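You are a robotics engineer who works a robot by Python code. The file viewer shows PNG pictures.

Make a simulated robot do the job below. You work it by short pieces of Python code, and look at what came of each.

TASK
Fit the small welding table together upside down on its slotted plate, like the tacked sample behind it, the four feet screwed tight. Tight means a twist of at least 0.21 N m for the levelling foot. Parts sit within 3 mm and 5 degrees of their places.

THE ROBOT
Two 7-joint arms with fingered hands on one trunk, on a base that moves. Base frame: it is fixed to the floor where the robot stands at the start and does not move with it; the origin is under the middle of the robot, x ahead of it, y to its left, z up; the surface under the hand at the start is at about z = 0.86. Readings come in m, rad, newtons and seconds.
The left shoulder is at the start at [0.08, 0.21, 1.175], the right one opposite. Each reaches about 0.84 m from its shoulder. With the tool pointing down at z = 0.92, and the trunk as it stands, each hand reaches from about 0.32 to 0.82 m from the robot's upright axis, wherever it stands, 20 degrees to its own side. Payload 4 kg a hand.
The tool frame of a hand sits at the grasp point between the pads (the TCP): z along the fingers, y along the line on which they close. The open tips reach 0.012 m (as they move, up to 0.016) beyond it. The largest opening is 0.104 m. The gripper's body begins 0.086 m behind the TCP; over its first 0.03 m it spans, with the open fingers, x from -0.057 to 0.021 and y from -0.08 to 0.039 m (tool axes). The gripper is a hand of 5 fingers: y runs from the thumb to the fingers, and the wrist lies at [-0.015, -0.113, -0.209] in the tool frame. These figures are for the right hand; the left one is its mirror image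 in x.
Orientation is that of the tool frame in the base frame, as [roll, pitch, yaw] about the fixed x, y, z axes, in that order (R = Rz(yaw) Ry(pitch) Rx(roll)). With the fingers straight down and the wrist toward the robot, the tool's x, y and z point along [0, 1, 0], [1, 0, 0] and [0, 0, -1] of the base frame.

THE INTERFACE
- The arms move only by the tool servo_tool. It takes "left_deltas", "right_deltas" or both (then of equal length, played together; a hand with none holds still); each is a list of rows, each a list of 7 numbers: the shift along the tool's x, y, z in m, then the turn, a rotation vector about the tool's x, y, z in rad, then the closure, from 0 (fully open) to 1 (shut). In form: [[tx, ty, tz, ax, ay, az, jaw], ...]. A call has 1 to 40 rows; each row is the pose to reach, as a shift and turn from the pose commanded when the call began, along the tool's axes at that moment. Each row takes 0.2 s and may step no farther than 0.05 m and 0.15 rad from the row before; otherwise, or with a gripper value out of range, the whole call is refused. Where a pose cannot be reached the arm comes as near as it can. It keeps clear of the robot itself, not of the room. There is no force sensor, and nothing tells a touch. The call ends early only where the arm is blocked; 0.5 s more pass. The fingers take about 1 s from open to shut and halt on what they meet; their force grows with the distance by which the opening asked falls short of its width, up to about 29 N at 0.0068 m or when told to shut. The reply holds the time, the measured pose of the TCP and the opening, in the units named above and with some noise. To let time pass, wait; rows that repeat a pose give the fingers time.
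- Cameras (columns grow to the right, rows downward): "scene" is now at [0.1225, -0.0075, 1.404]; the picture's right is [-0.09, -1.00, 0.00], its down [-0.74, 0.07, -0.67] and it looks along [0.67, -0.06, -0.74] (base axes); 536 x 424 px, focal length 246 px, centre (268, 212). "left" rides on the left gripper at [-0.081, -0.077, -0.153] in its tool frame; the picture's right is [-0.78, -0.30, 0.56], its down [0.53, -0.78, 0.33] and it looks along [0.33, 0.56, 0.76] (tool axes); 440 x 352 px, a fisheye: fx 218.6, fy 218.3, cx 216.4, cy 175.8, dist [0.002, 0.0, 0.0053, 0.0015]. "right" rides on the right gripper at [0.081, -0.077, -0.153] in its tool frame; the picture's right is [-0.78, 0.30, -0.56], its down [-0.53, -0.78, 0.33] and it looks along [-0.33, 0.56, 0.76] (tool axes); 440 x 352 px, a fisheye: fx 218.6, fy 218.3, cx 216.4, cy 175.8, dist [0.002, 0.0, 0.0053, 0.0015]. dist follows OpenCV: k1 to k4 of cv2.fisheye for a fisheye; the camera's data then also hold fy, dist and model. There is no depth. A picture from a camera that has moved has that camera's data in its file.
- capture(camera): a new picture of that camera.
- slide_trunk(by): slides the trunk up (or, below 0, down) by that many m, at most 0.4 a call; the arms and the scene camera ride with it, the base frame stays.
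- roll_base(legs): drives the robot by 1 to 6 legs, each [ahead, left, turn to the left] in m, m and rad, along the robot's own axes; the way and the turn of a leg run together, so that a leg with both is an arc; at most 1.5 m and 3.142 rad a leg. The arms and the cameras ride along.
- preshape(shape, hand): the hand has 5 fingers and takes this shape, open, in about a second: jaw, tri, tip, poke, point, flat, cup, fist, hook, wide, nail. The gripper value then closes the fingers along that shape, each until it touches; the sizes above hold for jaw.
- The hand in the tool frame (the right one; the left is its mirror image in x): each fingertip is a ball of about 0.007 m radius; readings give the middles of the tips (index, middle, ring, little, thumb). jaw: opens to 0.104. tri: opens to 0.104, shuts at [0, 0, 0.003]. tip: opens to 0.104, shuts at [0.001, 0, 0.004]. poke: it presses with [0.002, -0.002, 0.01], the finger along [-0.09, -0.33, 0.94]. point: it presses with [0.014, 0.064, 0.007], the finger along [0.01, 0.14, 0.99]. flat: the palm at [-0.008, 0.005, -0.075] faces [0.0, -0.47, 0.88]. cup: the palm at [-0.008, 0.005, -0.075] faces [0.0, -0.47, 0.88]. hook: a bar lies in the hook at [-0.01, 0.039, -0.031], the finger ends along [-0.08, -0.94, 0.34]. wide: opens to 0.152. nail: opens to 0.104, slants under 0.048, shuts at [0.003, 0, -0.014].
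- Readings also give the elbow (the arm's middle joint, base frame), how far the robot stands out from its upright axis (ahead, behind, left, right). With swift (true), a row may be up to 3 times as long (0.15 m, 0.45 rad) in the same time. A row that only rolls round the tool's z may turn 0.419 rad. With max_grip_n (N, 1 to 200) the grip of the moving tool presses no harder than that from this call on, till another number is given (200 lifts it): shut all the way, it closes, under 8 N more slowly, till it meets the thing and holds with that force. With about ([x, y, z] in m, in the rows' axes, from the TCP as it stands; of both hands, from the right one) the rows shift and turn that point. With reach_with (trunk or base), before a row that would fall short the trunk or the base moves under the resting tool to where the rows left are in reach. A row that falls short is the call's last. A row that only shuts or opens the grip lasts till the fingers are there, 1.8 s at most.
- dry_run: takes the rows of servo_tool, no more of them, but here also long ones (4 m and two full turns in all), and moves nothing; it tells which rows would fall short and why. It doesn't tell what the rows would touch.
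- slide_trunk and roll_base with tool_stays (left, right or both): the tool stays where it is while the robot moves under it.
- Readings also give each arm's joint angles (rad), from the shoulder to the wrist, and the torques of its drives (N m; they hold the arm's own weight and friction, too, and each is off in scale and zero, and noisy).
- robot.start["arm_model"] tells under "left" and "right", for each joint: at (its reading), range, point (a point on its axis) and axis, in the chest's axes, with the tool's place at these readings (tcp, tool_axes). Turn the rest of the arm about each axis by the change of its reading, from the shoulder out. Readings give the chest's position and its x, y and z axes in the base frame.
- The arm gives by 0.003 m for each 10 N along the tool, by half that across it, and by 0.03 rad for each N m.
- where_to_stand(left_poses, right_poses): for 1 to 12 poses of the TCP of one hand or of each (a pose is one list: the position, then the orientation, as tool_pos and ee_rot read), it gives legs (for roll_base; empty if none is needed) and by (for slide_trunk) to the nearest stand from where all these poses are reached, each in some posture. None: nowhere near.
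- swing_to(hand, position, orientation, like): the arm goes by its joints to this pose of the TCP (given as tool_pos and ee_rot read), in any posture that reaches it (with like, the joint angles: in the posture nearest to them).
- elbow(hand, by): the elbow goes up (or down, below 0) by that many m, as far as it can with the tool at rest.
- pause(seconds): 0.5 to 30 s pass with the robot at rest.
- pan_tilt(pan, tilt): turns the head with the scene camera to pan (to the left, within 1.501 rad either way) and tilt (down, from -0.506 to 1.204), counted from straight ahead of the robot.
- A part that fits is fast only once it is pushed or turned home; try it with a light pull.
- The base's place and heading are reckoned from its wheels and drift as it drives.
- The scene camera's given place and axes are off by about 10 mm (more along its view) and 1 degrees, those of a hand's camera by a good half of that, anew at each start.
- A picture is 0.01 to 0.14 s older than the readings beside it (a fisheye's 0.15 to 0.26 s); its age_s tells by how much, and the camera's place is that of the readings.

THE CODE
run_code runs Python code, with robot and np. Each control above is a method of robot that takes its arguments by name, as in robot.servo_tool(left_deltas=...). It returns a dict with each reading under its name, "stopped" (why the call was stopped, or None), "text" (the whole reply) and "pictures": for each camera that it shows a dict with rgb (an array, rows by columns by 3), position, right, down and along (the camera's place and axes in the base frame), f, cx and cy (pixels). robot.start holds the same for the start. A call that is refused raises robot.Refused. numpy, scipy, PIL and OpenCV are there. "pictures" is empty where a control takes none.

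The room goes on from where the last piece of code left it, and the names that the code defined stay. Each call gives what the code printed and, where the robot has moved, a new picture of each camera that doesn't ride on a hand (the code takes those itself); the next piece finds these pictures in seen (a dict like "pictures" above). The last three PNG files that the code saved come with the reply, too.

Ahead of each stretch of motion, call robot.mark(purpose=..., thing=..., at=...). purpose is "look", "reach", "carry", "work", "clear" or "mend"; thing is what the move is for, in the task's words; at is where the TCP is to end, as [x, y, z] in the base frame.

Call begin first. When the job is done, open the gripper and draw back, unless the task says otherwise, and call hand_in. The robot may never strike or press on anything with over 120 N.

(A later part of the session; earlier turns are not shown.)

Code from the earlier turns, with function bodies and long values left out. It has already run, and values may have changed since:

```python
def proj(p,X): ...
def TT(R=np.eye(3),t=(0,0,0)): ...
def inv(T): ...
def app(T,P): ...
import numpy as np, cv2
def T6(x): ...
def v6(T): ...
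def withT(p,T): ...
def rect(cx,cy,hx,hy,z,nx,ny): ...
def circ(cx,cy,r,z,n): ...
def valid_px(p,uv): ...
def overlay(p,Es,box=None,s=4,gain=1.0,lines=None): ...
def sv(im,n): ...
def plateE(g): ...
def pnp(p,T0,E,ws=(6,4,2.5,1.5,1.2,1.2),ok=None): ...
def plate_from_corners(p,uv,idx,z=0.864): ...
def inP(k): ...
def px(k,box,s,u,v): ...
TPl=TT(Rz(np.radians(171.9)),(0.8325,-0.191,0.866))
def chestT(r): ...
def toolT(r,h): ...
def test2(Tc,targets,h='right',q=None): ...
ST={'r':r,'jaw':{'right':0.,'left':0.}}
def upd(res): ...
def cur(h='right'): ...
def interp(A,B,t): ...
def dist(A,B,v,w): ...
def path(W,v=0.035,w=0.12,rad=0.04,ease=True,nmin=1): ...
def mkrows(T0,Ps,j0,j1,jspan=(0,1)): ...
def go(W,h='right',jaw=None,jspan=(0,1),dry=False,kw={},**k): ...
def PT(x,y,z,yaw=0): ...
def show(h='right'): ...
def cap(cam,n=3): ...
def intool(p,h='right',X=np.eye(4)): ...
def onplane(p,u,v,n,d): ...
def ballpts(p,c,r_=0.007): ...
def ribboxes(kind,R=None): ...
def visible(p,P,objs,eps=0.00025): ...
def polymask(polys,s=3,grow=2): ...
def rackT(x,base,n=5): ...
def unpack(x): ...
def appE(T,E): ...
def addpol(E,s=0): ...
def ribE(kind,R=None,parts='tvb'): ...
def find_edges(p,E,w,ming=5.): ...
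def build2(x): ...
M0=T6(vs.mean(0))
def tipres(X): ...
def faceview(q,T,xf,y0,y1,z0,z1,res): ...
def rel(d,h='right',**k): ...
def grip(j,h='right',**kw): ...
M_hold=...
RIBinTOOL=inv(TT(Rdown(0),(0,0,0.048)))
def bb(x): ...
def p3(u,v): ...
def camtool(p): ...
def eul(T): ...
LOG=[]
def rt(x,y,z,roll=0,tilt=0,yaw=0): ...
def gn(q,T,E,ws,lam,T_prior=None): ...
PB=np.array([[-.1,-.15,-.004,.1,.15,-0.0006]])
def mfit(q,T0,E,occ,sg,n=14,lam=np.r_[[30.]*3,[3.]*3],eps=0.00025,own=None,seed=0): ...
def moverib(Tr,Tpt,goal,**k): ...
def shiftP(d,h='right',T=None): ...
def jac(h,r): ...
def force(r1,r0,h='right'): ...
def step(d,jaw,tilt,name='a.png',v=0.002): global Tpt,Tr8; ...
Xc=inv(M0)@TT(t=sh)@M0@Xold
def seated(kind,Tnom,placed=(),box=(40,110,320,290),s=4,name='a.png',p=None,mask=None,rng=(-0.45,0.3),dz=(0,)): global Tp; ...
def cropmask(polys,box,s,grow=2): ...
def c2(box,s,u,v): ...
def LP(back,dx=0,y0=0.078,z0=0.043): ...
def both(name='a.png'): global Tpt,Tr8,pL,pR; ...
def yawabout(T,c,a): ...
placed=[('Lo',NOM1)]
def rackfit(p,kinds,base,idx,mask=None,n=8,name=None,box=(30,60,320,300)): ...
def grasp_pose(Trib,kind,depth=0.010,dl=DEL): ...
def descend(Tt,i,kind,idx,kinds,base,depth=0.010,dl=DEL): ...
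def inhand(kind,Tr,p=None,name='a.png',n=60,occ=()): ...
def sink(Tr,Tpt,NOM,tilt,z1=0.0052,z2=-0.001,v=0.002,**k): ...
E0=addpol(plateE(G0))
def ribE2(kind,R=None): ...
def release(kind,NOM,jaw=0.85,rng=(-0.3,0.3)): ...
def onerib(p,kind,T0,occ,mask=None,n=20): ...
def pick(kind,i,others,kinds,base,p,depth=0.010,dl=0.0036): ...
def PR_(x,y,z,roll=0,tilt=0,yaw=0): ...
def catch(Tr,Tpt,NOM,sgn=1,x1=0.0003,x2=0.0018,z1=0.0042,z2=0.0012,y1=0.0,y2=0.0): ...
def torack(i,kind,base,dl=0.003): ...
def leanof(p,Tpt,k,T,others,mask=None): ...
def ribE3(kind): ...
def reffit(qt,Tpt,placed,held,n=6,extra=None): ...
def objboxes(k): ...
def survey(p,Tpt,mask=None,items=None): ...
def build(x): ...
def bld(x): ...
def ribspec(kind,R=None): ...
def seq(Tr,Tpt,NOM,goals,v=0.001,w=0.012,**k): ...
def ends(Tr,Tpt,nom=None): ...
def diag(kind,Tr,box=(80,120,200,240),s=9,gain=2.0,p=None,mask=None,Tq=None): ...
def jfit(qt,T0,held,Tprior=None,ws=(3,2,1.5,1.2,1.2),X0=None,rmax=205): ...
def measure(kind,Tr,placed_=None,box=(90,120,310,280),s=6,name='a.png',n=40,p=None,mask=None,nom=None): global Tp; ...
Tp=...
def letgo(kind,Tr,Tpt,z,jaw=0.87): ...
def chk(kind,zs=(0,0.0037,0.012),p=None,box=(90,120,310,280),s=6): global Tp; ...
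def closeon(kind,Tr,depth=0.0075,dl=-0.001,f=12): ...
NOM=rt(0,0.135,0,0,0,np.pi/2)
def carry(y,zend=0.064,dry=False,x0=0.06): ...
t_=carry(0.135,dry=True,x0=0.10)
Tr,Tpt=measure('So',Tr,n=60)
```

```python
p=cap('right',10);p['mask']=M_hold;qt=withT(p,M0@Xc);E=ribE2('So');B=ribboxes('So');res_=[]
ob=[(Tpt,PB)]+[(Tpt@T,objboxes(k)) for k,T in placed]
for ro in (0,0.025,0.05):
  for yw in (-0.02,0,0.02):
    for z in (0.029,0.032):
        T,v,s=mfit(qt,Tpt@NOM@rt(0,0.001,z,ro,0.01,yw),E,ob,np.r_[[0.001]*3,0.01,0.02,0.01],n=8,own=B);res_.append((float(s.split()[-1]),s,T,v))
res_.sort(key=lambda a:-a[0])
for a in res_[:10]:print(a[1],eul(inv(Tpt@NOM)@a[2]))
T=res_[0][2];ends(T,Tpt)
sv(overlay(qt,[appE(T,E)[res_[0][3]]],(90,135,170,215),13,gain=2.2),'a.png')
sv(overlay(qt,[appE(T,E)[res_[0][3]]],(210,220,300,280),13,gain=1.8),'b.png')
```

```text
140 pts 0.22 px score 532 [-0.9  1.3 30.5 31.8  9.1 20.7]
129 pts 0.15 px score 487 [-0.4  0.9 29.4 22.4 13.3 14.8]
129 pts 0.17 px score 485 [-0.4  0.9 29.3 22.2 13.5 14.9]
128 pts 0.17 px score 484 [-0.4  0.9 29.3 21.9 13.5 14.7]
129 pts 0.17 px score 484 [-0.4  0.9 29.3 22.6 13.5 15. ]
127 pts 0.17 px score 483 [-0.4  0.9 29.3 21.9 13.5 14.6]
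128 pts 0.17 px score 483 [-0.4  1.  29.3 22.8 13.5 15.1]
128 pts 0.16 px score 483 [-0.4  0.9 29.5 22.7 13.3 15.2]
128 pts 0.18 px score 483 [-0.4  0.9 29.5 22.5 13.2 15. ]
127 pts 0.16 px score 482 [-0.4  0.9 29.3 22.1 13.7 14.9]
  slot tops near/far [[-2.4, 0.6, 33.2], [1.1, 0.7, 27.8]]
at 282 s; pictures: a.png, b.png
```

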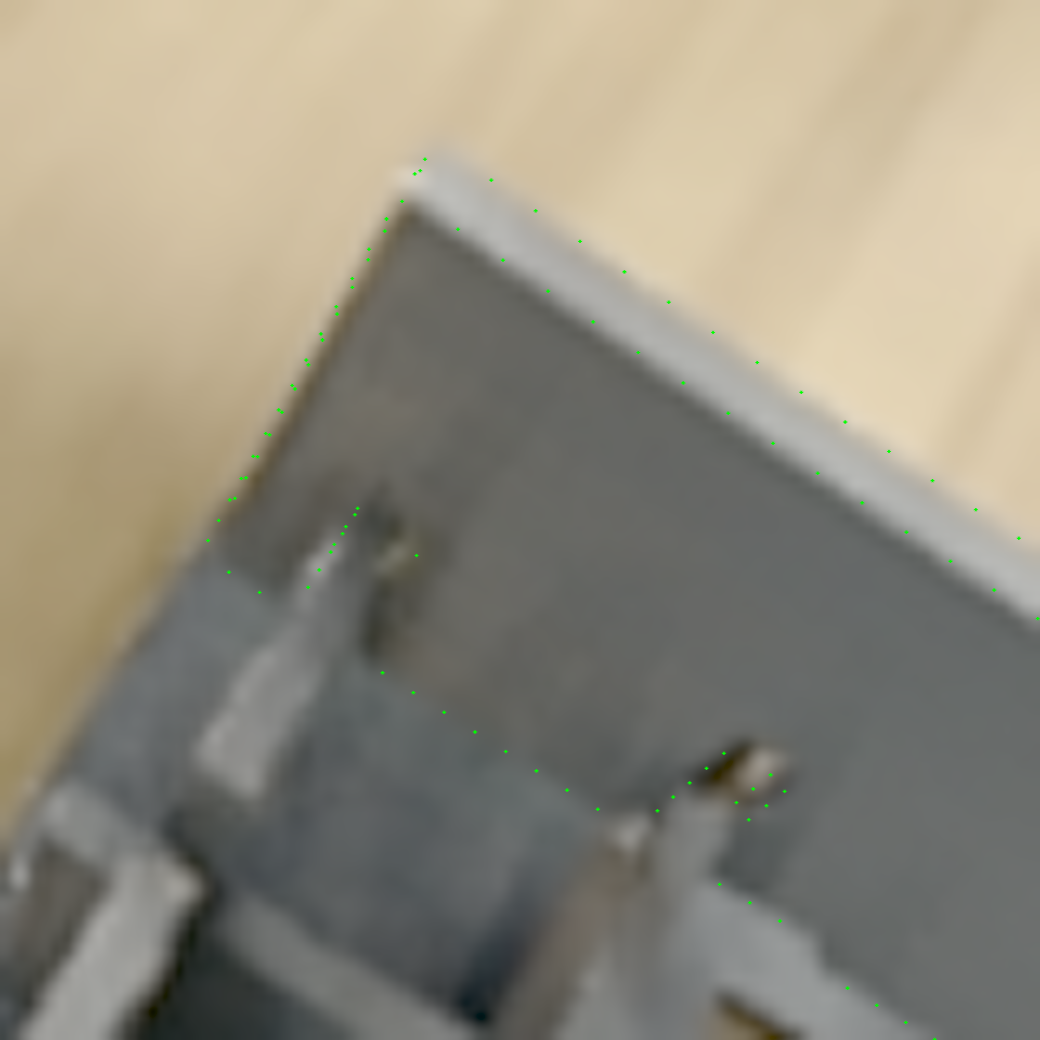

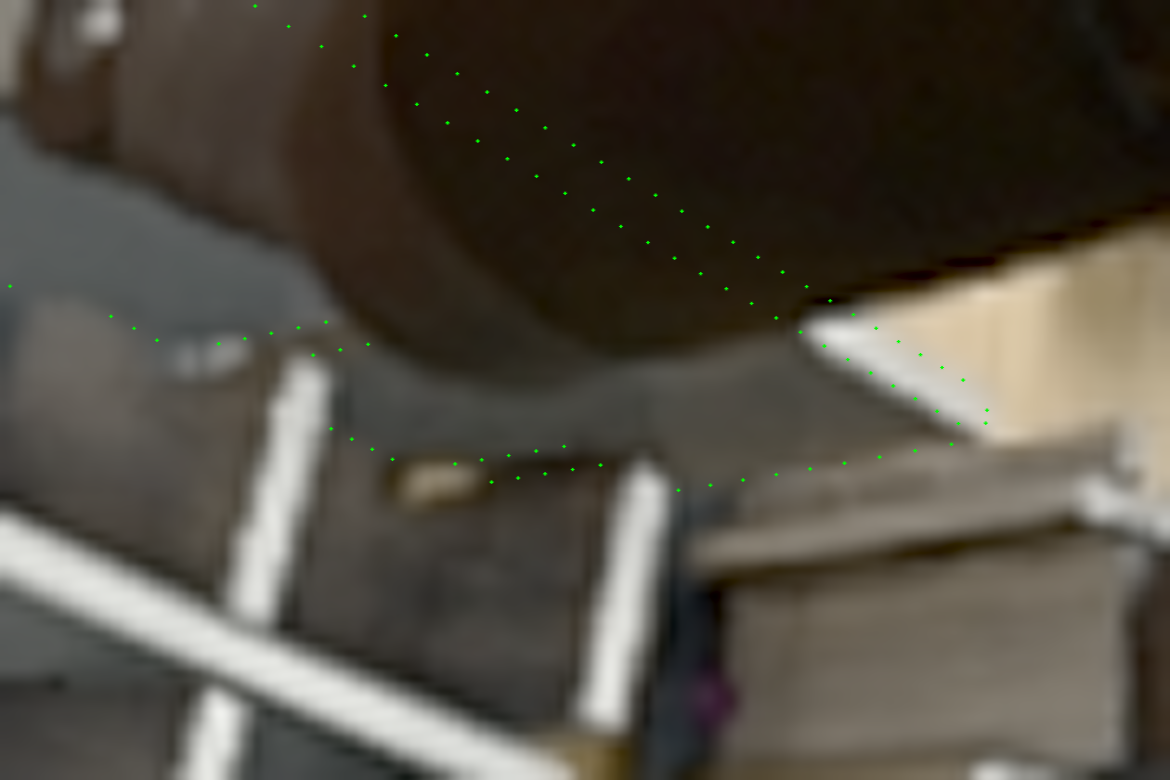

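```python
Tr=T
seq(Tr,Tpt,NOM,[(-0.0004,0.0002,0.0330,0.032,0.009,0.018)],v=0.0012,w=0.012)
Tr,Tpt=measure('So',Tr,n=100)
```

```text
asked [-1.2  0.6 -2.4  0.   0.   2.7] got [ 0.7  0.1 -0.4  1.   2.   0.1] F [ 1.9 -0.3  2.2]
132 pts 0.19 px score 481 | 730 pts 0.18 px | in hand [-4.7  3.  -5.3 46.7 75.5  0.8] plate [ -8.6  -7.1   5.   -0.6   1.6 -12.6] 
  RIB vs place [-0.5  1.1 29.8 20.6 16.1 16. ] tips [[7.7, 5.1, 4.2], [-10.2, 6.3, 4.5], [-0.2, -7.7, 1.7]]
  long ribs at the crossing (toward me, left): [(np.float64(1.3), np.float64(-0.3)), (np.float64(1.3), np.float64(-0.3)), (np.float64(1.5), np.float64(-0.0)), (np.float64(0.1), np.float64(-0.3)), (np.float64(-0.1), np.float64(0.0))]
  slot tops near/far [[-1.5, 0.6, 31.5], [1.2, 0.7, 28.0]]
at 283 s; pictures: scene, a.png
```

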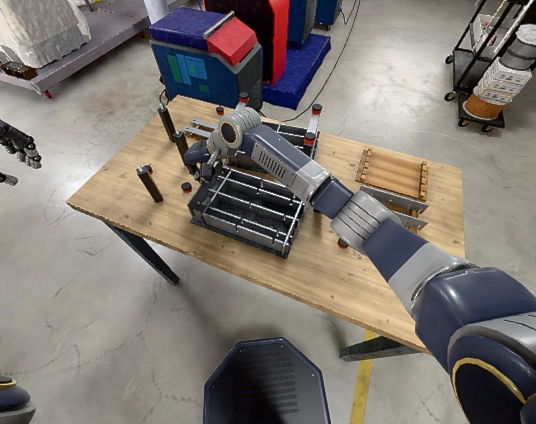

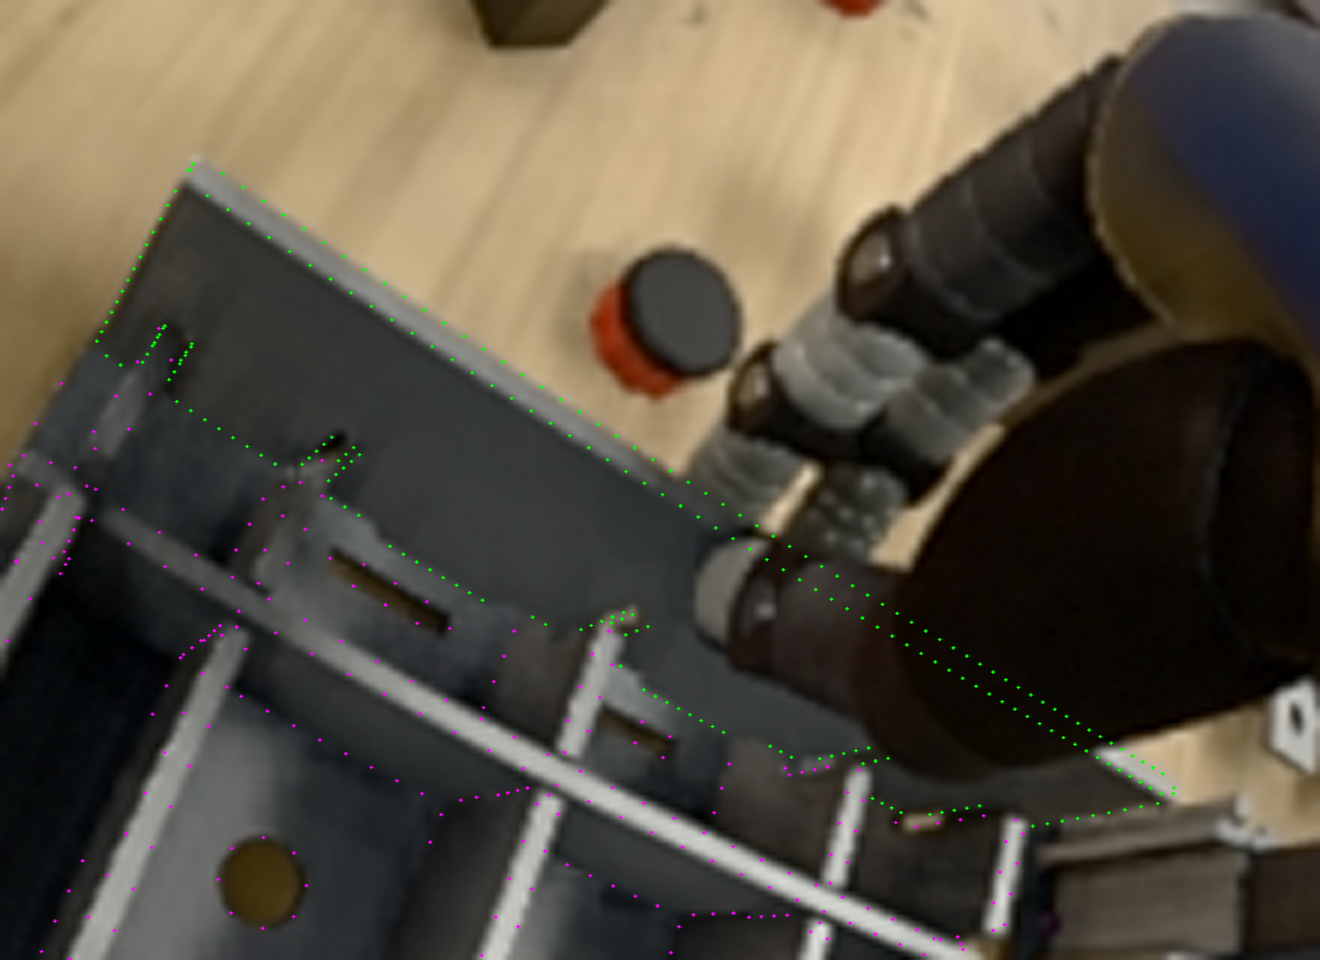

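```python
def find_edges(p,E,w,ming=5.):
    uv=proj(p,E[:,:3]);t=proj(p,E[:,:3]+E[:,3:6]*1e-4)-uv;t/=np.maximum(np.linalg.norm(t,axis=1,keepdims=True),1e-12)
    n=np.stack([-t[:,1],t[:,0]],1);ds=0.25;s=np.arange(-w-0.75,w+0.751,ds)
    img=np.asarray(p['rgb'],np.float32);prof=0
    for k in(-0.8,0,0.8):
        q=(uv[:,None]+n[:,None]*s[None,:,None]+t[:,None]*k).astype(np.float32)
        prof=prof+cv2.remap(img,q[...,0],q[...,1],cv2.INTER_CUBIC)/3
    g=(prof[:,4:]-prof[:,:-4]);s2=s[2:-2]
    G=np.sqrt((g**2).mean(2))
    if E.shape[1]>6:
        pol=E[:,6:7];Gb=np.maximum(0,pol*g[...,2])
        # a steel top before the wooden bench: go by the red channel, which falls into the steel
        out=cv2.remap(img,*[(uv[:,i:i+1]-n[:,i:i+1]*pol*3.5).astype(np.float32) for i in(0,1)],cv2.INTER_LINEAR)[:,0]
        ins=cv2.remap(img,*[(uv[:,i:i+1]+n[:,i:i+1]*pol*1.5).astype(np.float32) for i in(0,1)],cv2.INTER_LINEAR)[:,0]
        wood=((out[:,0]-out[:,2]>35)&(ins[:,2]-out[:,2]<25))[:,None]
        Gw=np.maximum(0,-pol*g[...,0])*((out[:,0]-ins[:,0])>25)[:,None]*(ins[:,2]<out[:,2]-45)[:,None]
        G=np.where(pol==0,G,np.where(wood,Gw,Gb))
    loc=(G[:,1:-1]>=G[:,:-2])&(G[:,1:-1]>G[:,2:])
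    sc=np.where(loc,np.sqrt(G[:,1:-1])*np.exp(-0.5*(s2[1:-1]/(0.7*w))**2),0)
    i=sc.argmax(1)+1;r=np.arange(len(E));a,b,c=G[r,i-1],G[r,i],G[r,i+1]
    off=s2[i]+ds*0.5*(a-c)/np.minimum(a-2*b+c,-1e-6)
    ok=(sc.max(1)>0)&(b>ming)&valid_px(p,uv)&(((E[:,:3]-p['position'])@p['along'])>0.01)
    return uv+n*off[:,None],n,ok,b
def resid(qt,E,box=(90,135,310,280),s=6,name='b.png',w=1.5):
    m,n,ok,g=find_edges(qt,E,w);uv=proj(qt,E[:,:3]);im=overlay(qt,[],box,s,gain=1.5)
    mk=cv2.resize(qt['mask'][box[1]:box[3],box[0]:box[2]].astype(np.uint8),None,fx=s,fy=s,interpolation=cv2.INTER_NEAREST)>0;im[mk,2]=np.minimum(255,im[mk,2].astype(int)+70)
    for u,mm,o in zip(uv,m,ok):
        a=(u-box[:2]+0.5)*s;b=a+(mm-u)*s*5
        if o: cv2.line(im,tuple(int(x) for x in a),tuple(int(x) for x in b),(255,0,0),1)
        cv2.circle(im,tuple(int(x) for x in a),1,(0,255,0) if o else (255,0,255),-1)
    sv(im,name)
p=cap('right',10);Tr,Tpt=measure('So',Tr,n=100,p=p,name=None);qt=withT(p,M0@Xc)
E=appE(Tr,ribE2('So'));v=visible(qt,E,[(Tr,ribboxes('So'))]+[(Tpt@T,objboxes(k)) for k,T in placed]);resid(qt,E[v],w=2)
```

```text
134 pts 0.20 px score 495 | 735 pts 0.19 px | in hand [-4.8  3.  -5.3 46.7 75.6  0.8] plate [ -8.6  -7.1   5.   -0.7   1.7 -12.6] 
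  RIB vs place [-0.5  1.1 29.8 20.5 16.1 16. ] tips [[7.7, 5.1, 4.2], [-10.2, 6.3, 4.5], [-0.2, -7.7, 1.7]]
  long ribs at the crossing (toward me, left): [(np.float64(1.3), np.float64(-0.3)), (np.float64(1.3), np.float64(-0.3)), (np.float64(1.5), np.float64(-0.0)), (np.float64(0.1), np.float64(-0.3)), (np.float64(-0.1), np.float64(0.0))]
  slot tops near/far [[-1.5, 0.6, 31.5], [1.2, 0.7, 28.0]]
at 283 s; pictures: b.png
```

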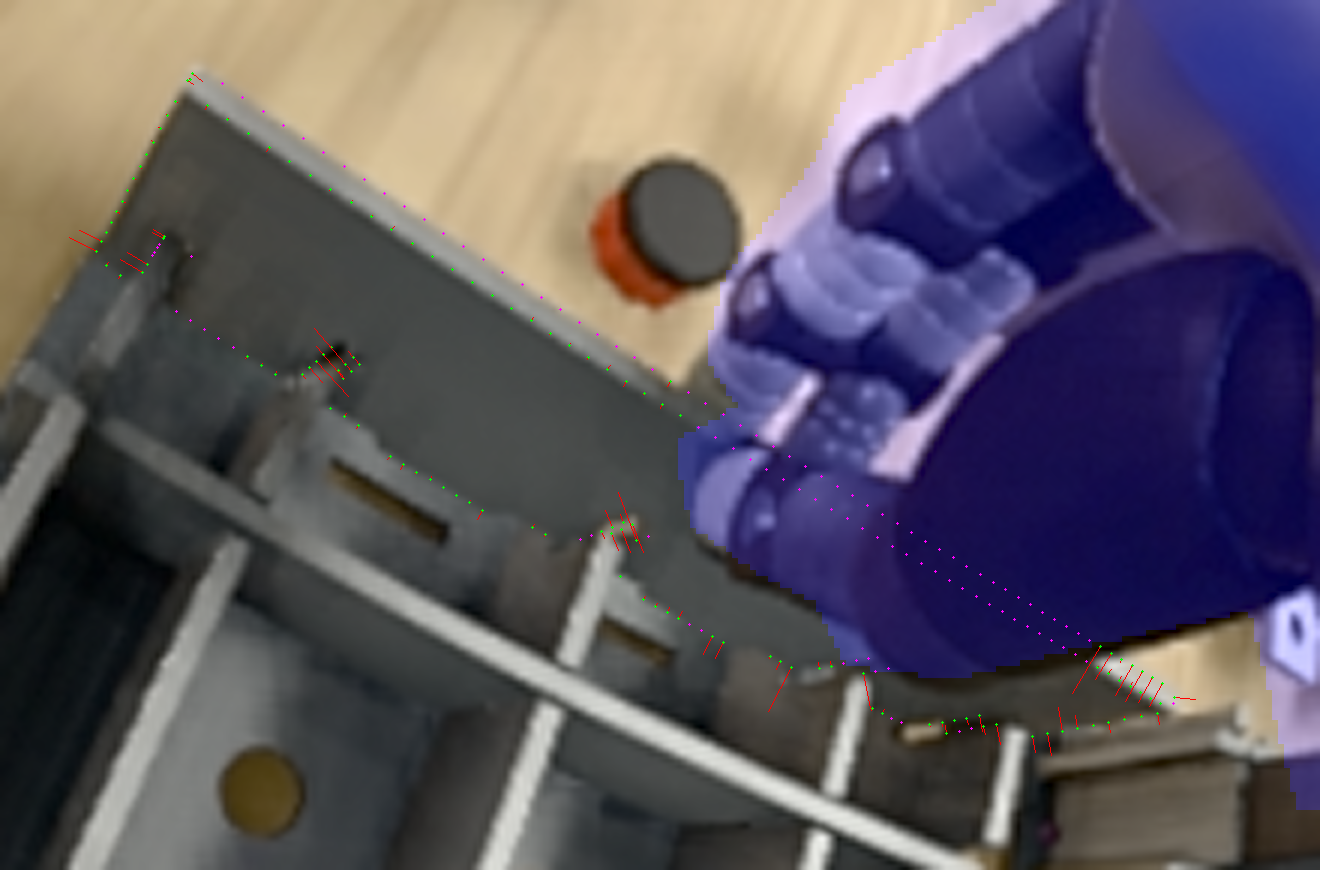

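```python
_ribE2_0=globals().get('_ribE2_0',ribE2)
def ribEh(kind):
    E=_ribE2_0(kind);H=ribspec(kind)[1];far=(np.abs(E[:,2]-H)<1e-6)&(E[:,1]<-0.06)
    return np.vstack([E]+[E[far]+np.r_[0,d,0,0,0,0,0]*(np.abs(E[far,4:5])>0.9) for d in (0.0005,0.001,0.0015,0.002,0.0025)])
def measure(kind,Tr,placed_=None,box=(90,120,310,280),s=6,name='a.png',n=40,p=None,mask=None,nom=None):
    global Tp
    p=p or cap('right',5);p['mask']=M_hold if mask is None else mask;qt=withT(p,M0@Xc);E=ribEh(kind);B=ribboxes(kind)
    T0=inv(camtool(p))@Tp;Tpr=T0.copy();Tpr[:3,:3]=(inv(camtool(p))@TPl@rt(0,0,0,0.001,0.002,-0.0135))[:3,:3]
    objs=lambda T:[(T@Tk,objboxes(k)) for k,Tk in placed]
    Ta,_,_=reffit(qt,T0,placed,[(Tr,B)],n=8)
    Tb,_,_=mfit(qt,Tpr,E0,[(Tr,B)]+objs(Tpr),np.r_[[0.002]*3,[0.004]*3],n=8,eps=-0.002,lam=np.r_[[30.]*3,[30.]*3])
    Tr,vis,s1=mfit(qt,Tr,E,[(Ta,PB)]+objs(Ta),np.r_[[0.0015]*3,0.02,0.04,0.015],n=n,own=B)
    c=max([jfit(qt,T_,[(Tr,B)],Tpr) for T_ in (Ta,Tb)],key=lambda c:c[2]);Tpt=c[0]
    Tp=camtool(p)@Tpt;nom=NOM if nom is None else nom
    print(s1,'|',c[3],'| in hand',eul(inv(RIBinTOOL)@Tr),'plate',eul(inv(TPl)@Tp),'\n  RIB vs place',eul(inv(Tpt@nom)@Tr),'tips',(np.array(p['r']['right_fingertips'])[[0,1,4]]*1000).round(1).tolist())
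    ob=[(k,T@rt(x[0],x[1],0,0,x[2],x[3])) for (k,T),x in zip([a for a in placed if a[0][0] in 'LS'],c[1])]
    L_=sorted([(T[0,3],app(T,np.array([0,nom[1,3],0.044]))) for k,T in ob if k[0]=='L'],key=lambda a:a[0])
    print('  long ribs at the crossing (toward me, left):',[(round(float(-(P[0]-x0)*1000),1),round(float((P[1]-nom[1,3])*1000),1)) for (_,P),x0 in zip(L_,(-.085,-.055,0,.055,.085))])
    if name: sv(overlay(qt,[appE(Tr,E)[vis],c[4][::2]],box,s,gain=1.3),name)
    LOG.append((p,Tr,Tpt,kind));ends(Tr,Tpt,nom)
    return Tr,Tpt
Tr,Tpt=measure('So',Tr,n=100,p=p)
```

```text
215 pts 0.19 px score 806 | 720 pts 0.17 px | in hand [-6.4  2.8 -0.5 53.5 59.2  5.1] plate [ -8.6  -7.2   5.   -0.7   1.2 -12.4] 
  RIB vs place [-2.4  0.9 34.4 27.5 -0.2 20.4] tips [[7.7, 5.1, 4.2], [-10.2, 6.3, 4.5], [-0.2, -7.7, 1.7]]
  long ribs at the crossing (toward me, left): [(1.2, -0.2), (1.3, -0.3), (1.4, -0.1), (0.2, -0.2), (-0.0, 0.1)]
  slot tops near/far [[-4.1, 0.2, 36.8], [-0.7, 0.3, 32.1]]
at 283 s; pictures: a.png
```

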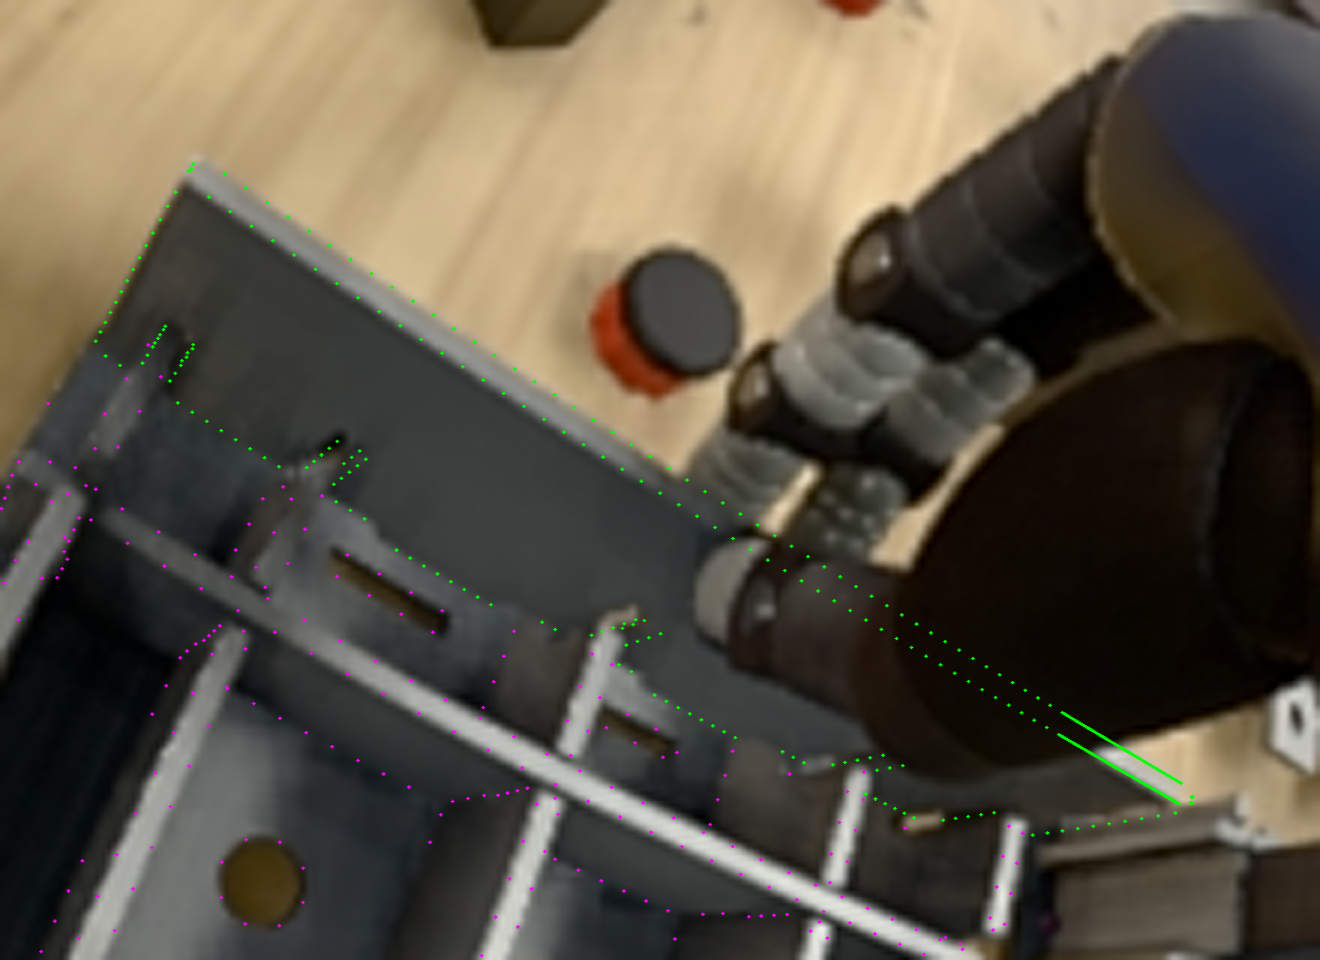

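```python
PIN={}
def setpin(Tr): PIN['c']=app(inv(Tr),np.array([0,0,0.003]))
def heldfit(qt,kind,Tr,occ,n=40,k=1500.):
    c=PIN['c'];E=ribEh(kind).copy();E[:,:3]-=c;B=ribboxes(kind)-np.r_[c,c];T0=Tr@TT(t=c);T0[:3,3]=[0,0,0.003]
    rng=np.random.default_rng(0);lam=np.r_[300.,300.,k,3,3,3];best=None
    vs=lambda T:visible(qt,appE(T,E),occ)&visible(qt,appE(T,E),[(T,B)])
    v=vs(T0)
    for i in range(n):
        Bs=T0 if (best is None or i%2==0) else best[0]
        T=Bs@T6(rng.normal(size=6)*np.r_[0.0007,0.001,0.0003,0.02,0.03,0.02]*(i>1)*rng.choice([0.5,1,2.5]))
        g=gn(qt,T,E[v],(1.5,1.2) if i==0 else (4,3,2,1.5,1.2),lam,T0);sc=g[1]-0.5*((v6(inv(T0)@g[0])*lam)**2).sum()*10
        if best is None or sc>best[1]:best=(g[0],sc)
    v=vs(best[0]);g=gn(qt,best[0],E[v],(1.5,1.2,1.2),lam,T0)
    return g[0]@TT(t=-c),v,'%d pts %.2f px score %.0f'%(g[2],g[3],g[1])
def measure(kind,Tr,placed_=None,box=(90,120,310,280),s=6,name='a.png',n=60,p=None,mask=None,nom=None):
    global Tp
    p=p or cap('right',5);p['mask']=M_hold if mask is None else mask;qt=withT(p,M0@Xc);E=ribEh(kind);B=ribboxes(kind)
    T0=inv(camtool(p))@Tp;Tpr=T0.copy();Tpr[:3,:3]=(inv(camtool(p))@TPl@rt(0,0,0,0.001,0.002,-0.0135))[:3,:3]
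    objs=lambda T:[(T@Tk,objboxes(k)) for k,Tk in placed]
    Ta,_,_=reffit(qt,T0,placed,[(Tr,B)],n=8)
    Tb,_,_=mfit(qt,Tpr,E0,[(Tr,B)]+objs(Tpr),np.r_[[0.002]*3,[0.004]*3],n=8,eps=-0.002,lam=np.r_[[30.]*3,[30.]*3])
    Tr,vis,s1=heldfit(qt,kind,Tr,[(Ta,PB)]+objs(Ta),n=n)
    c=max([jfit(qt,T_,[(Tr,B)],Tpr) for T_ in (Ta,Tb)],key=lambda c:c[2]);Tpt=c[0]
    Tp=camtool(p)@Tpt;nom=NOM if nom is None else nom
    print(s1,'|',c[3],'| in hand',eul(inv(RIBinTOOL)@Tr),'plate',eul(inv(TPl)@Tp),'\n  RIB vs place',eul(inv(Tpt@nom)@Tr),'tips',(np.array(p['r']['right_fingertips'])[[0,1,4]]*1000).round(1).tolist())
    ob=[(k,T@rt(x[0],x[1],0,0,x[2],x[3])) for (k,T),x in zip([a for a in placed if a[0][0] in 'LS'],c[1])]
    L_=sorted([(T[0,3],app(T,np.array([0,nom[1,3],0.044]))) for k,T in ob if k[0]=='L'],key=lambda a:a[0])
    print('  long ribs at the crossing (toward me, left):',[(round(float(-(P[0]-x0)*1000),1),round(float((P[1]-nom[1,3])*1000),1)) for (_,P),x0 in zip(L_,(-.085,-.055,0,.055,.085))])
    if name: sv(overlay(qt,[appE(Tr,E)[vis],c[4][::2]],box,s,gain=1.3),name)
    LOG.append((p,Tr,Tpt,kind));ends(Tr,Tpt,nom)
    return Tr,Tpt
e0=[e for e in LOG if abs(e[0]['r']['time']-278.6)<0.05][0];setpin(e0[1]);print(PIN)
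e1=[e for e in LOG if 279.5<e[0]['r']['time']<281][0];Tp=camtool(e1[0])@e1[2];measure('So',e1[1],p=e1[0],name=None)
Tp=camtool(p)@Tpt;Tr,Tpt=measure('So',Tr,n=80,p=p)
```

```text
{'c': array([ 0.0017, -0.0007,  0.0491])}
246 pts 0.21 px score 974 | 816 pts 0.20 px | in hand [ -4.7   2.   -3.9  26.2  60.1 -13.5] plate [ -9.   -7.2   3.7  -1.6   3.5 -14.5] 
  RIB vs place [ 0.1 -0.1 41.6  7.4  1.3  0.6] tips [[7.7, 5.1, 4.2], [-10.2, 6.3, 4.5], [-0.5, -8.4, 2.6]]
  long ribs at the crossing (toward me, left): [(-0.2, -0.2), (0.4, -0.2), (0.1, -0.1), (0.1, -0.3), (0.1, 0.0)]
  slot tops near/far [[0.0, -0.3, 42.2], [0.1, -0.3, 41.0]]
205 pts 0.20 px score 762 | 734 pts 0.19 px | in hand [-5.2  3.1 -3.9 53.6 70.2  4.9] plate [ -8.6  -7.1   5.   -0.7   1.7 -12.6] 
  RIB vs place [-1.   1.2 31.2 27.1 10.9 20.5] tips [[7.7, 5.1, 4.2], [-10.2, 6.3, 4.5], [-0.2, -7.7, 1.7]]
  long ribs at the crossing (toward me, left): [(1.3, -0.3), (1.3, -0.3), (1.5, -0.0), (0.1, -0.3), (-0.1, 0.0)]
  slot tops near/far [[-2.5, 0.6, 33.5], [1.0, 0.7, 28.9]]
at 283 s; pictures: a.png
```

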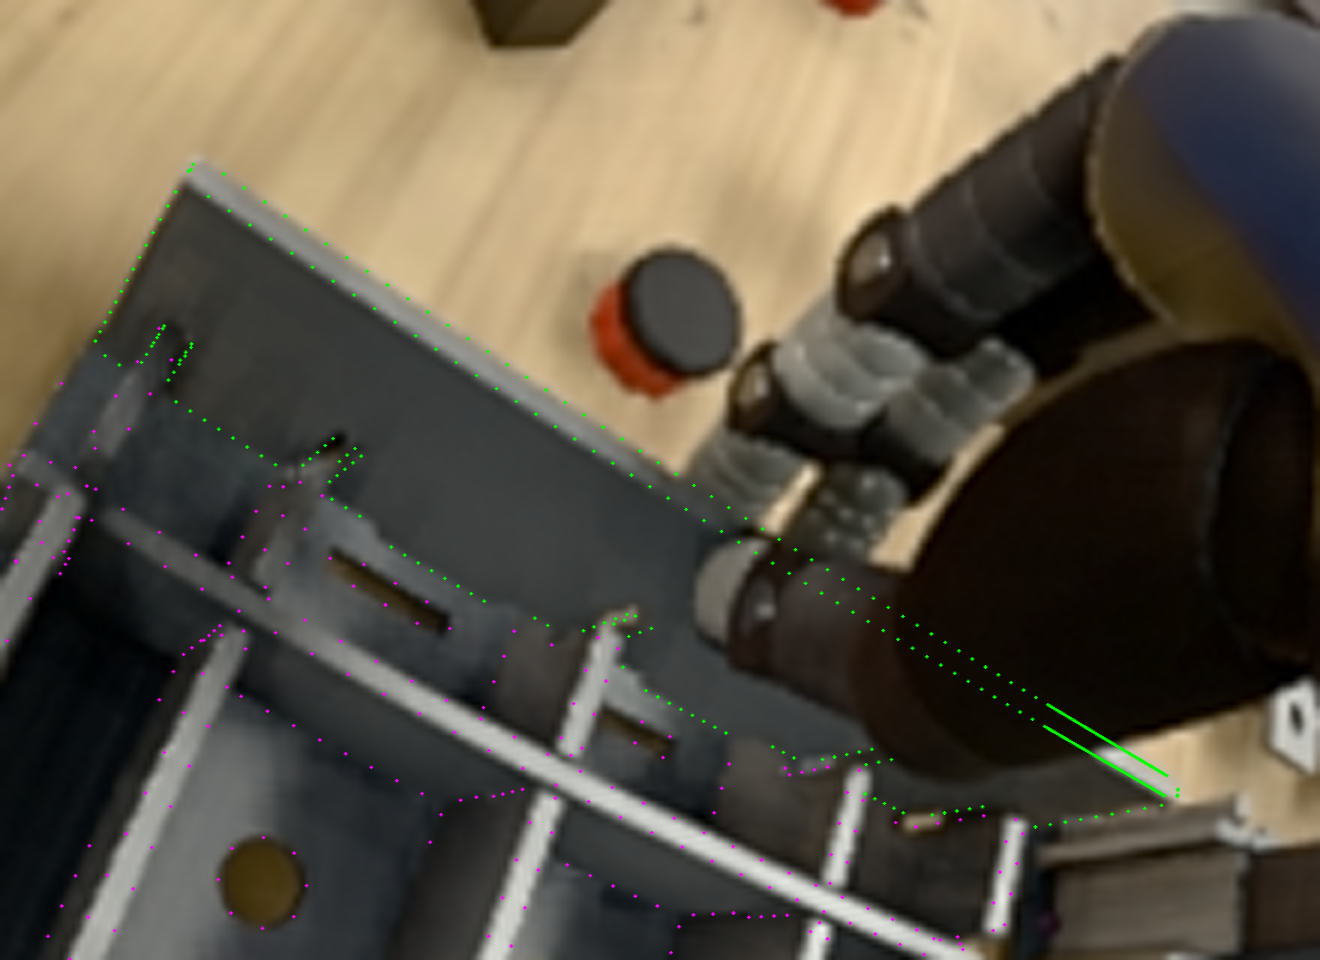

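```python
seq(Tr,Tpt,NOM,[(-0.0007,0.0000,0.0334,0.027,0.011,0.016)],v=0.0012,w=0.012)
Tr,Tpt=measure('So',Tr,n=100)
```

```text
asked [-1.3  0.5 -2.2  0.3 -0.4  4.5] got [-1.4  0.8 -0.3 -0.9 -2.2  2.9] F [1.1 0.5 0.3]
215 pts 0.23 px score 873 | 748 pts 0.19 px | in hand [-5.5  2.  -3.8 26.4 73.6  1.3] plate [ -7.8  -8.    5.   -2.4   2.6 -14. ] 
  RIB vs place [-0.3 -0.3 33.2 -2.1 12.1 15.9] tips [[7.7, 5.1, 4.2], [-10.2, 6.3, 4.5], [-0.2, -7.7, 1.7]]
  long ribs at the crossing (toward me, left): [(0.3, -0.3), (0.5, -0.2), (0.2, 0.0), (0.2, -0.2), (-0.0, 0.1)]
  slot tops near/far [[-1.3, -0.3, 33.0], [1.4, -0.3, 33.3]]
at 284 s; pictures: scene, a.png
```

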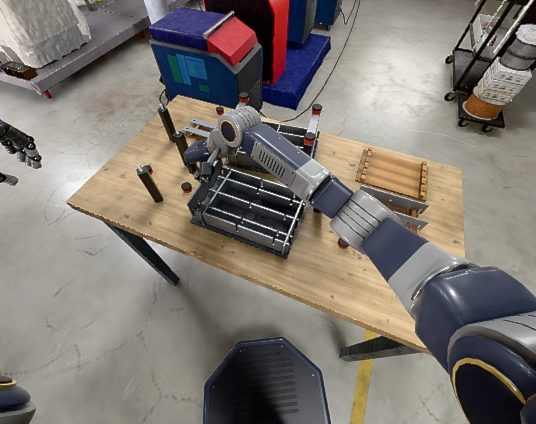

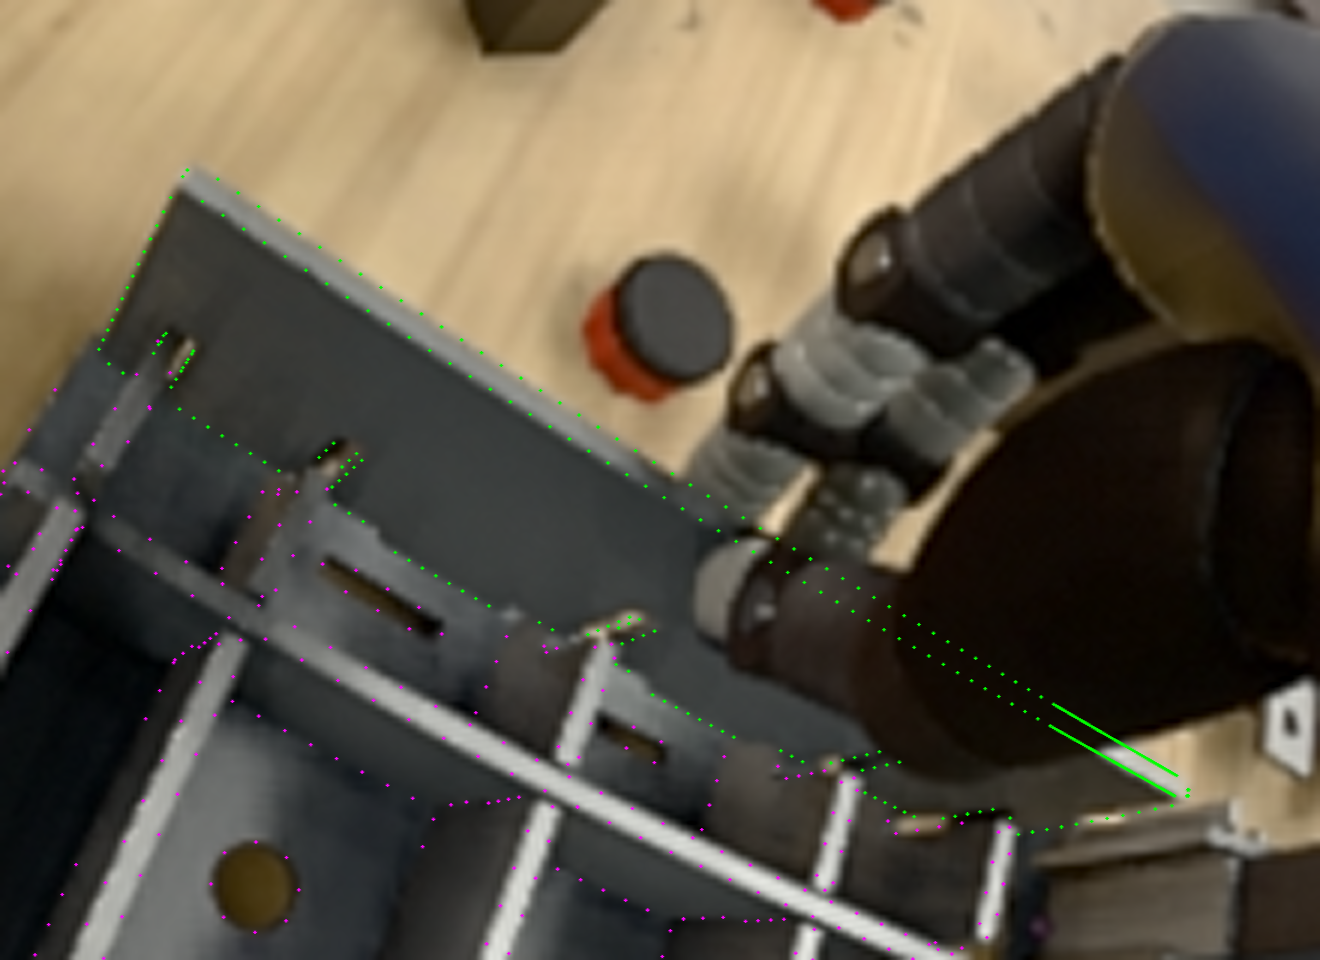

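```python
seq(Tr,Tpt,NOM,[(-0.0002,-0.0001,0.0332,-0.002,0.008,-0.004),(-0.0002,-0.0001,0.0295,-0.002,0.006,-0.004)],v=0.0014,w=0.012)
Tr,Tpt=measure('So',Tr,n=100)
```

```text
asked [ 0.3 -0.5  3.6 -5.5 -1.2 20. ] got [ 0.6 -0.5  2.3 -6.5 -2.3 21.9] F [-0.4  0.1  0.2]
204 pts 0.19 px score 874 | 742 pts 0.19 px | in hand [-5.3  2.  -3.8 27.7 69.7  5.6] plate [ -8.5  -7.4   3.5  -0.1   3.5 -12.4] 
  RIB vs place [-0.  -1.3 32.2 -2.7  1.5 -4.8] tips [[7.7, 5.1, 4.2], [-10.2, 6.3, 4.5], [-0.1, -9.6, 2.3]]
  long ribs at the crossing (toward me, left): [(0.4, -0.3), (0.6, -0.2), (0.2, -0.0), (0.2, -0.2), (0.0, 0.1)]
  slot tops near/far [[0.4, -1.2, 32.0], [-0.4, -1.2, 32.4]]
at 285 s; pictures: scene, a.png
```

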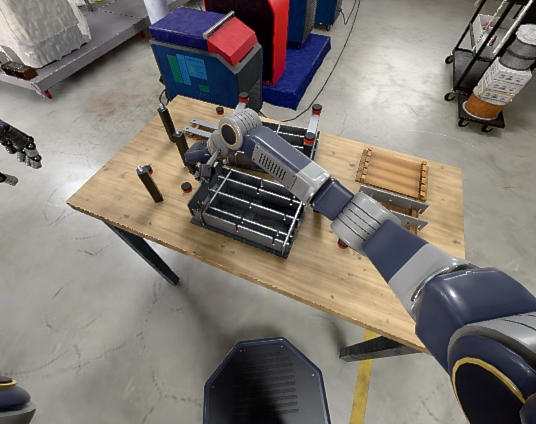

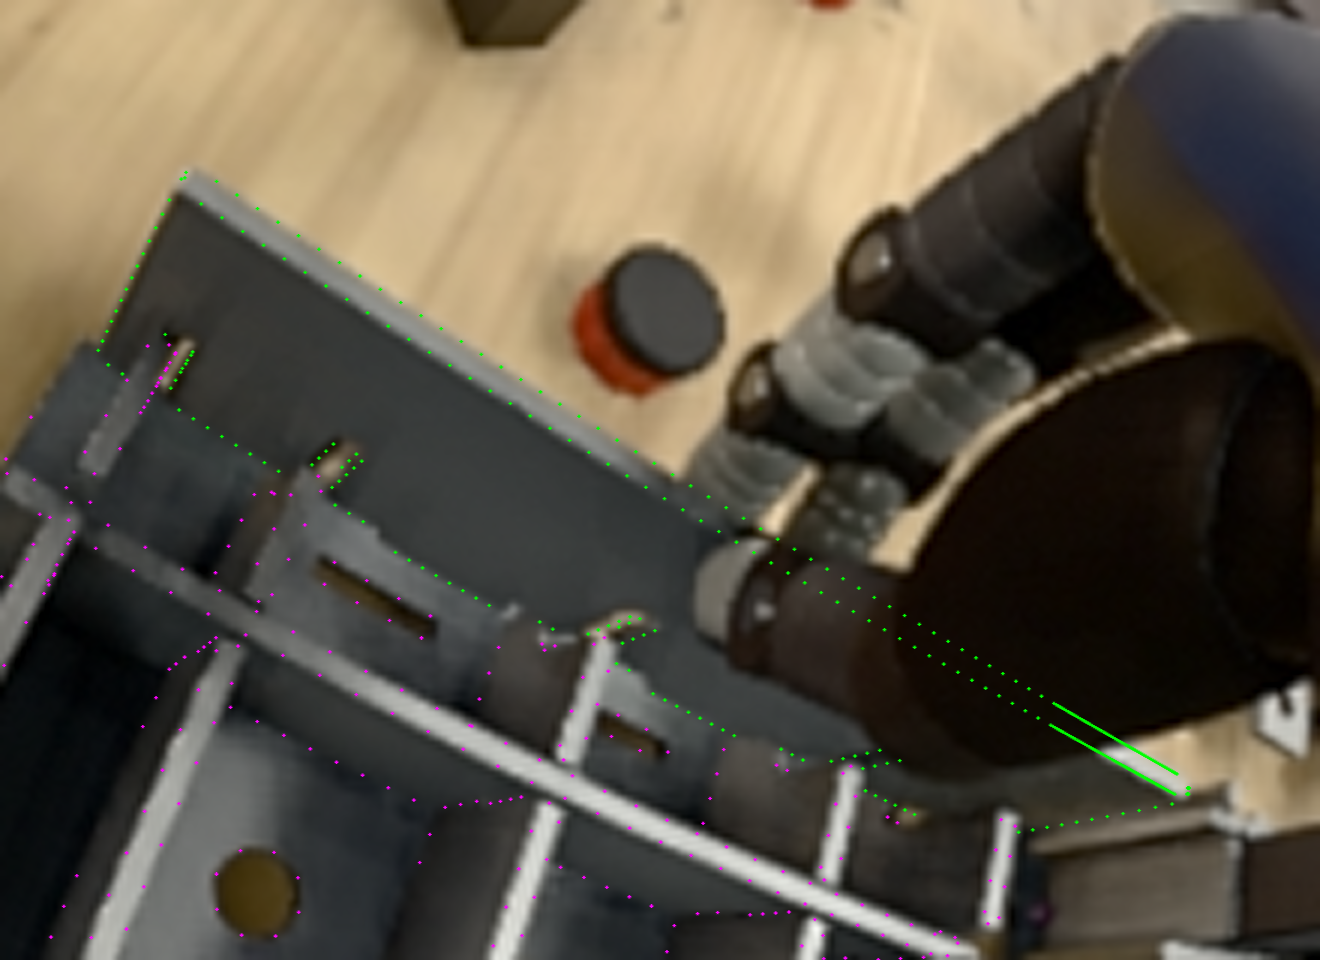

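```python
seq(Tr,Tpt,NOM,[(-0.0001,-0.0008,0.029,0.0,0.0,-0.003),(-0.0001,0.0002,0.025,0.0,0.0,-0.002),(-0.0001,0.0002,0.014,0.0,0.0,-0.002)],v=0.0022,w=0.012)
Tr,Tpt=measure('So',Tr,n=100)
print('tips in P',(app(inv(Tpt),np.array(ST['r']['right_fingertips']))*1000).round(1).tolist())
```

```text
asked [ 1.9 -1.4 18.1 -1.5  2.9 -2.6] got [ 0.  -1.5 17.7  0.  -0.  -0. ] F [ 0.4  0.2 -0.9]
168 pts 0.19 px score 738 | 670 pts 0.20 px | in hand [-5.   1.2 -3.8  7.4 58.4  3.6] plate [ -7.9  -6.3   3.8  -1.3   2.1 -11.6] 
  RIB vs place [  0.4  -1.1  13.  -21.4 -10.8  -8.4] tips [[7.7, 5.1, 4.2], [-9.2, 5.6, 4.9], [-0.1, -9.6, 2.3]]
  long ribs at the crossing (toward me, left): [(0.2, -0.2), (0.4, -0.3), (0.2, -0.0), (0.2, -0.3), (-0.1, 0.2)]
  slot tops near/far [[0.8, -0.6, 11.2], [-0.6, -0.6, 14.9]]
tips in P [[-6.7, 142.2, 61.1], [10.2, 142.5, 60.9], [24.3, 127.8, 130.2], [35.8, 125.3, 134.7], [0.9, 127.3, 62.2]]
at 287 s; pictures: scene, a.png
```

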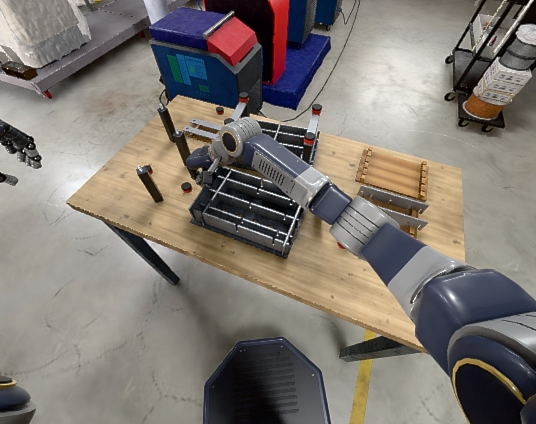

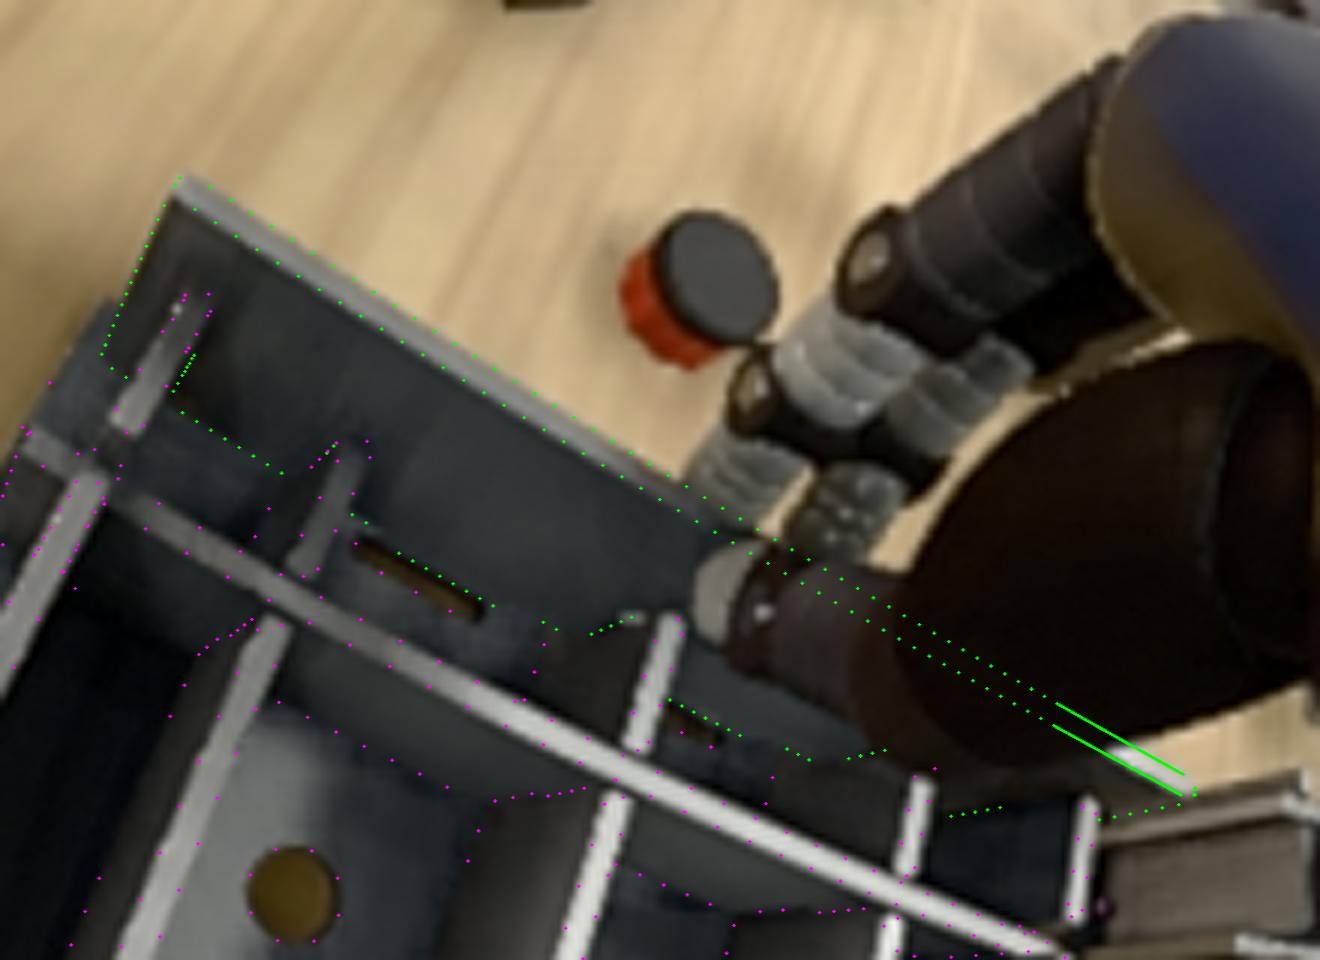

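```python
def letgo(kind,Tr,Tpt,z,jaw=0.87,n=2):
    r0=ST['r'];A=cur();G=A@Tpt@NOM@rt(-0.0001,0,z,0,0,0)@inv(Tr)
    rows=mkrows(A,[interp(A,G,(i+1)/n) for i in range(n)]+[G,G,G],1.0,1.0)
    for i,j in zip((n,n+1,n+2),(0.96,0.91,jaw)): rows[i][6]=j
    upd(robot.servo_tool(right_deltas=rows));ST['jaw']['right']=jaw
letgo('So',Tr,Tpt,0.0055,n=3)
T_,Tpt=chk('So')
```

```text
614 pts 0.18 px score 276 RIB vs place [ 0.  -0.  -1.6 10.3 -2.6  0.8]
  slot tops near/far [[-0.1, -0.2, -0.8], [0.0, -0.2, -2.5]]
at 290 s; pictures: scene, a.png
```

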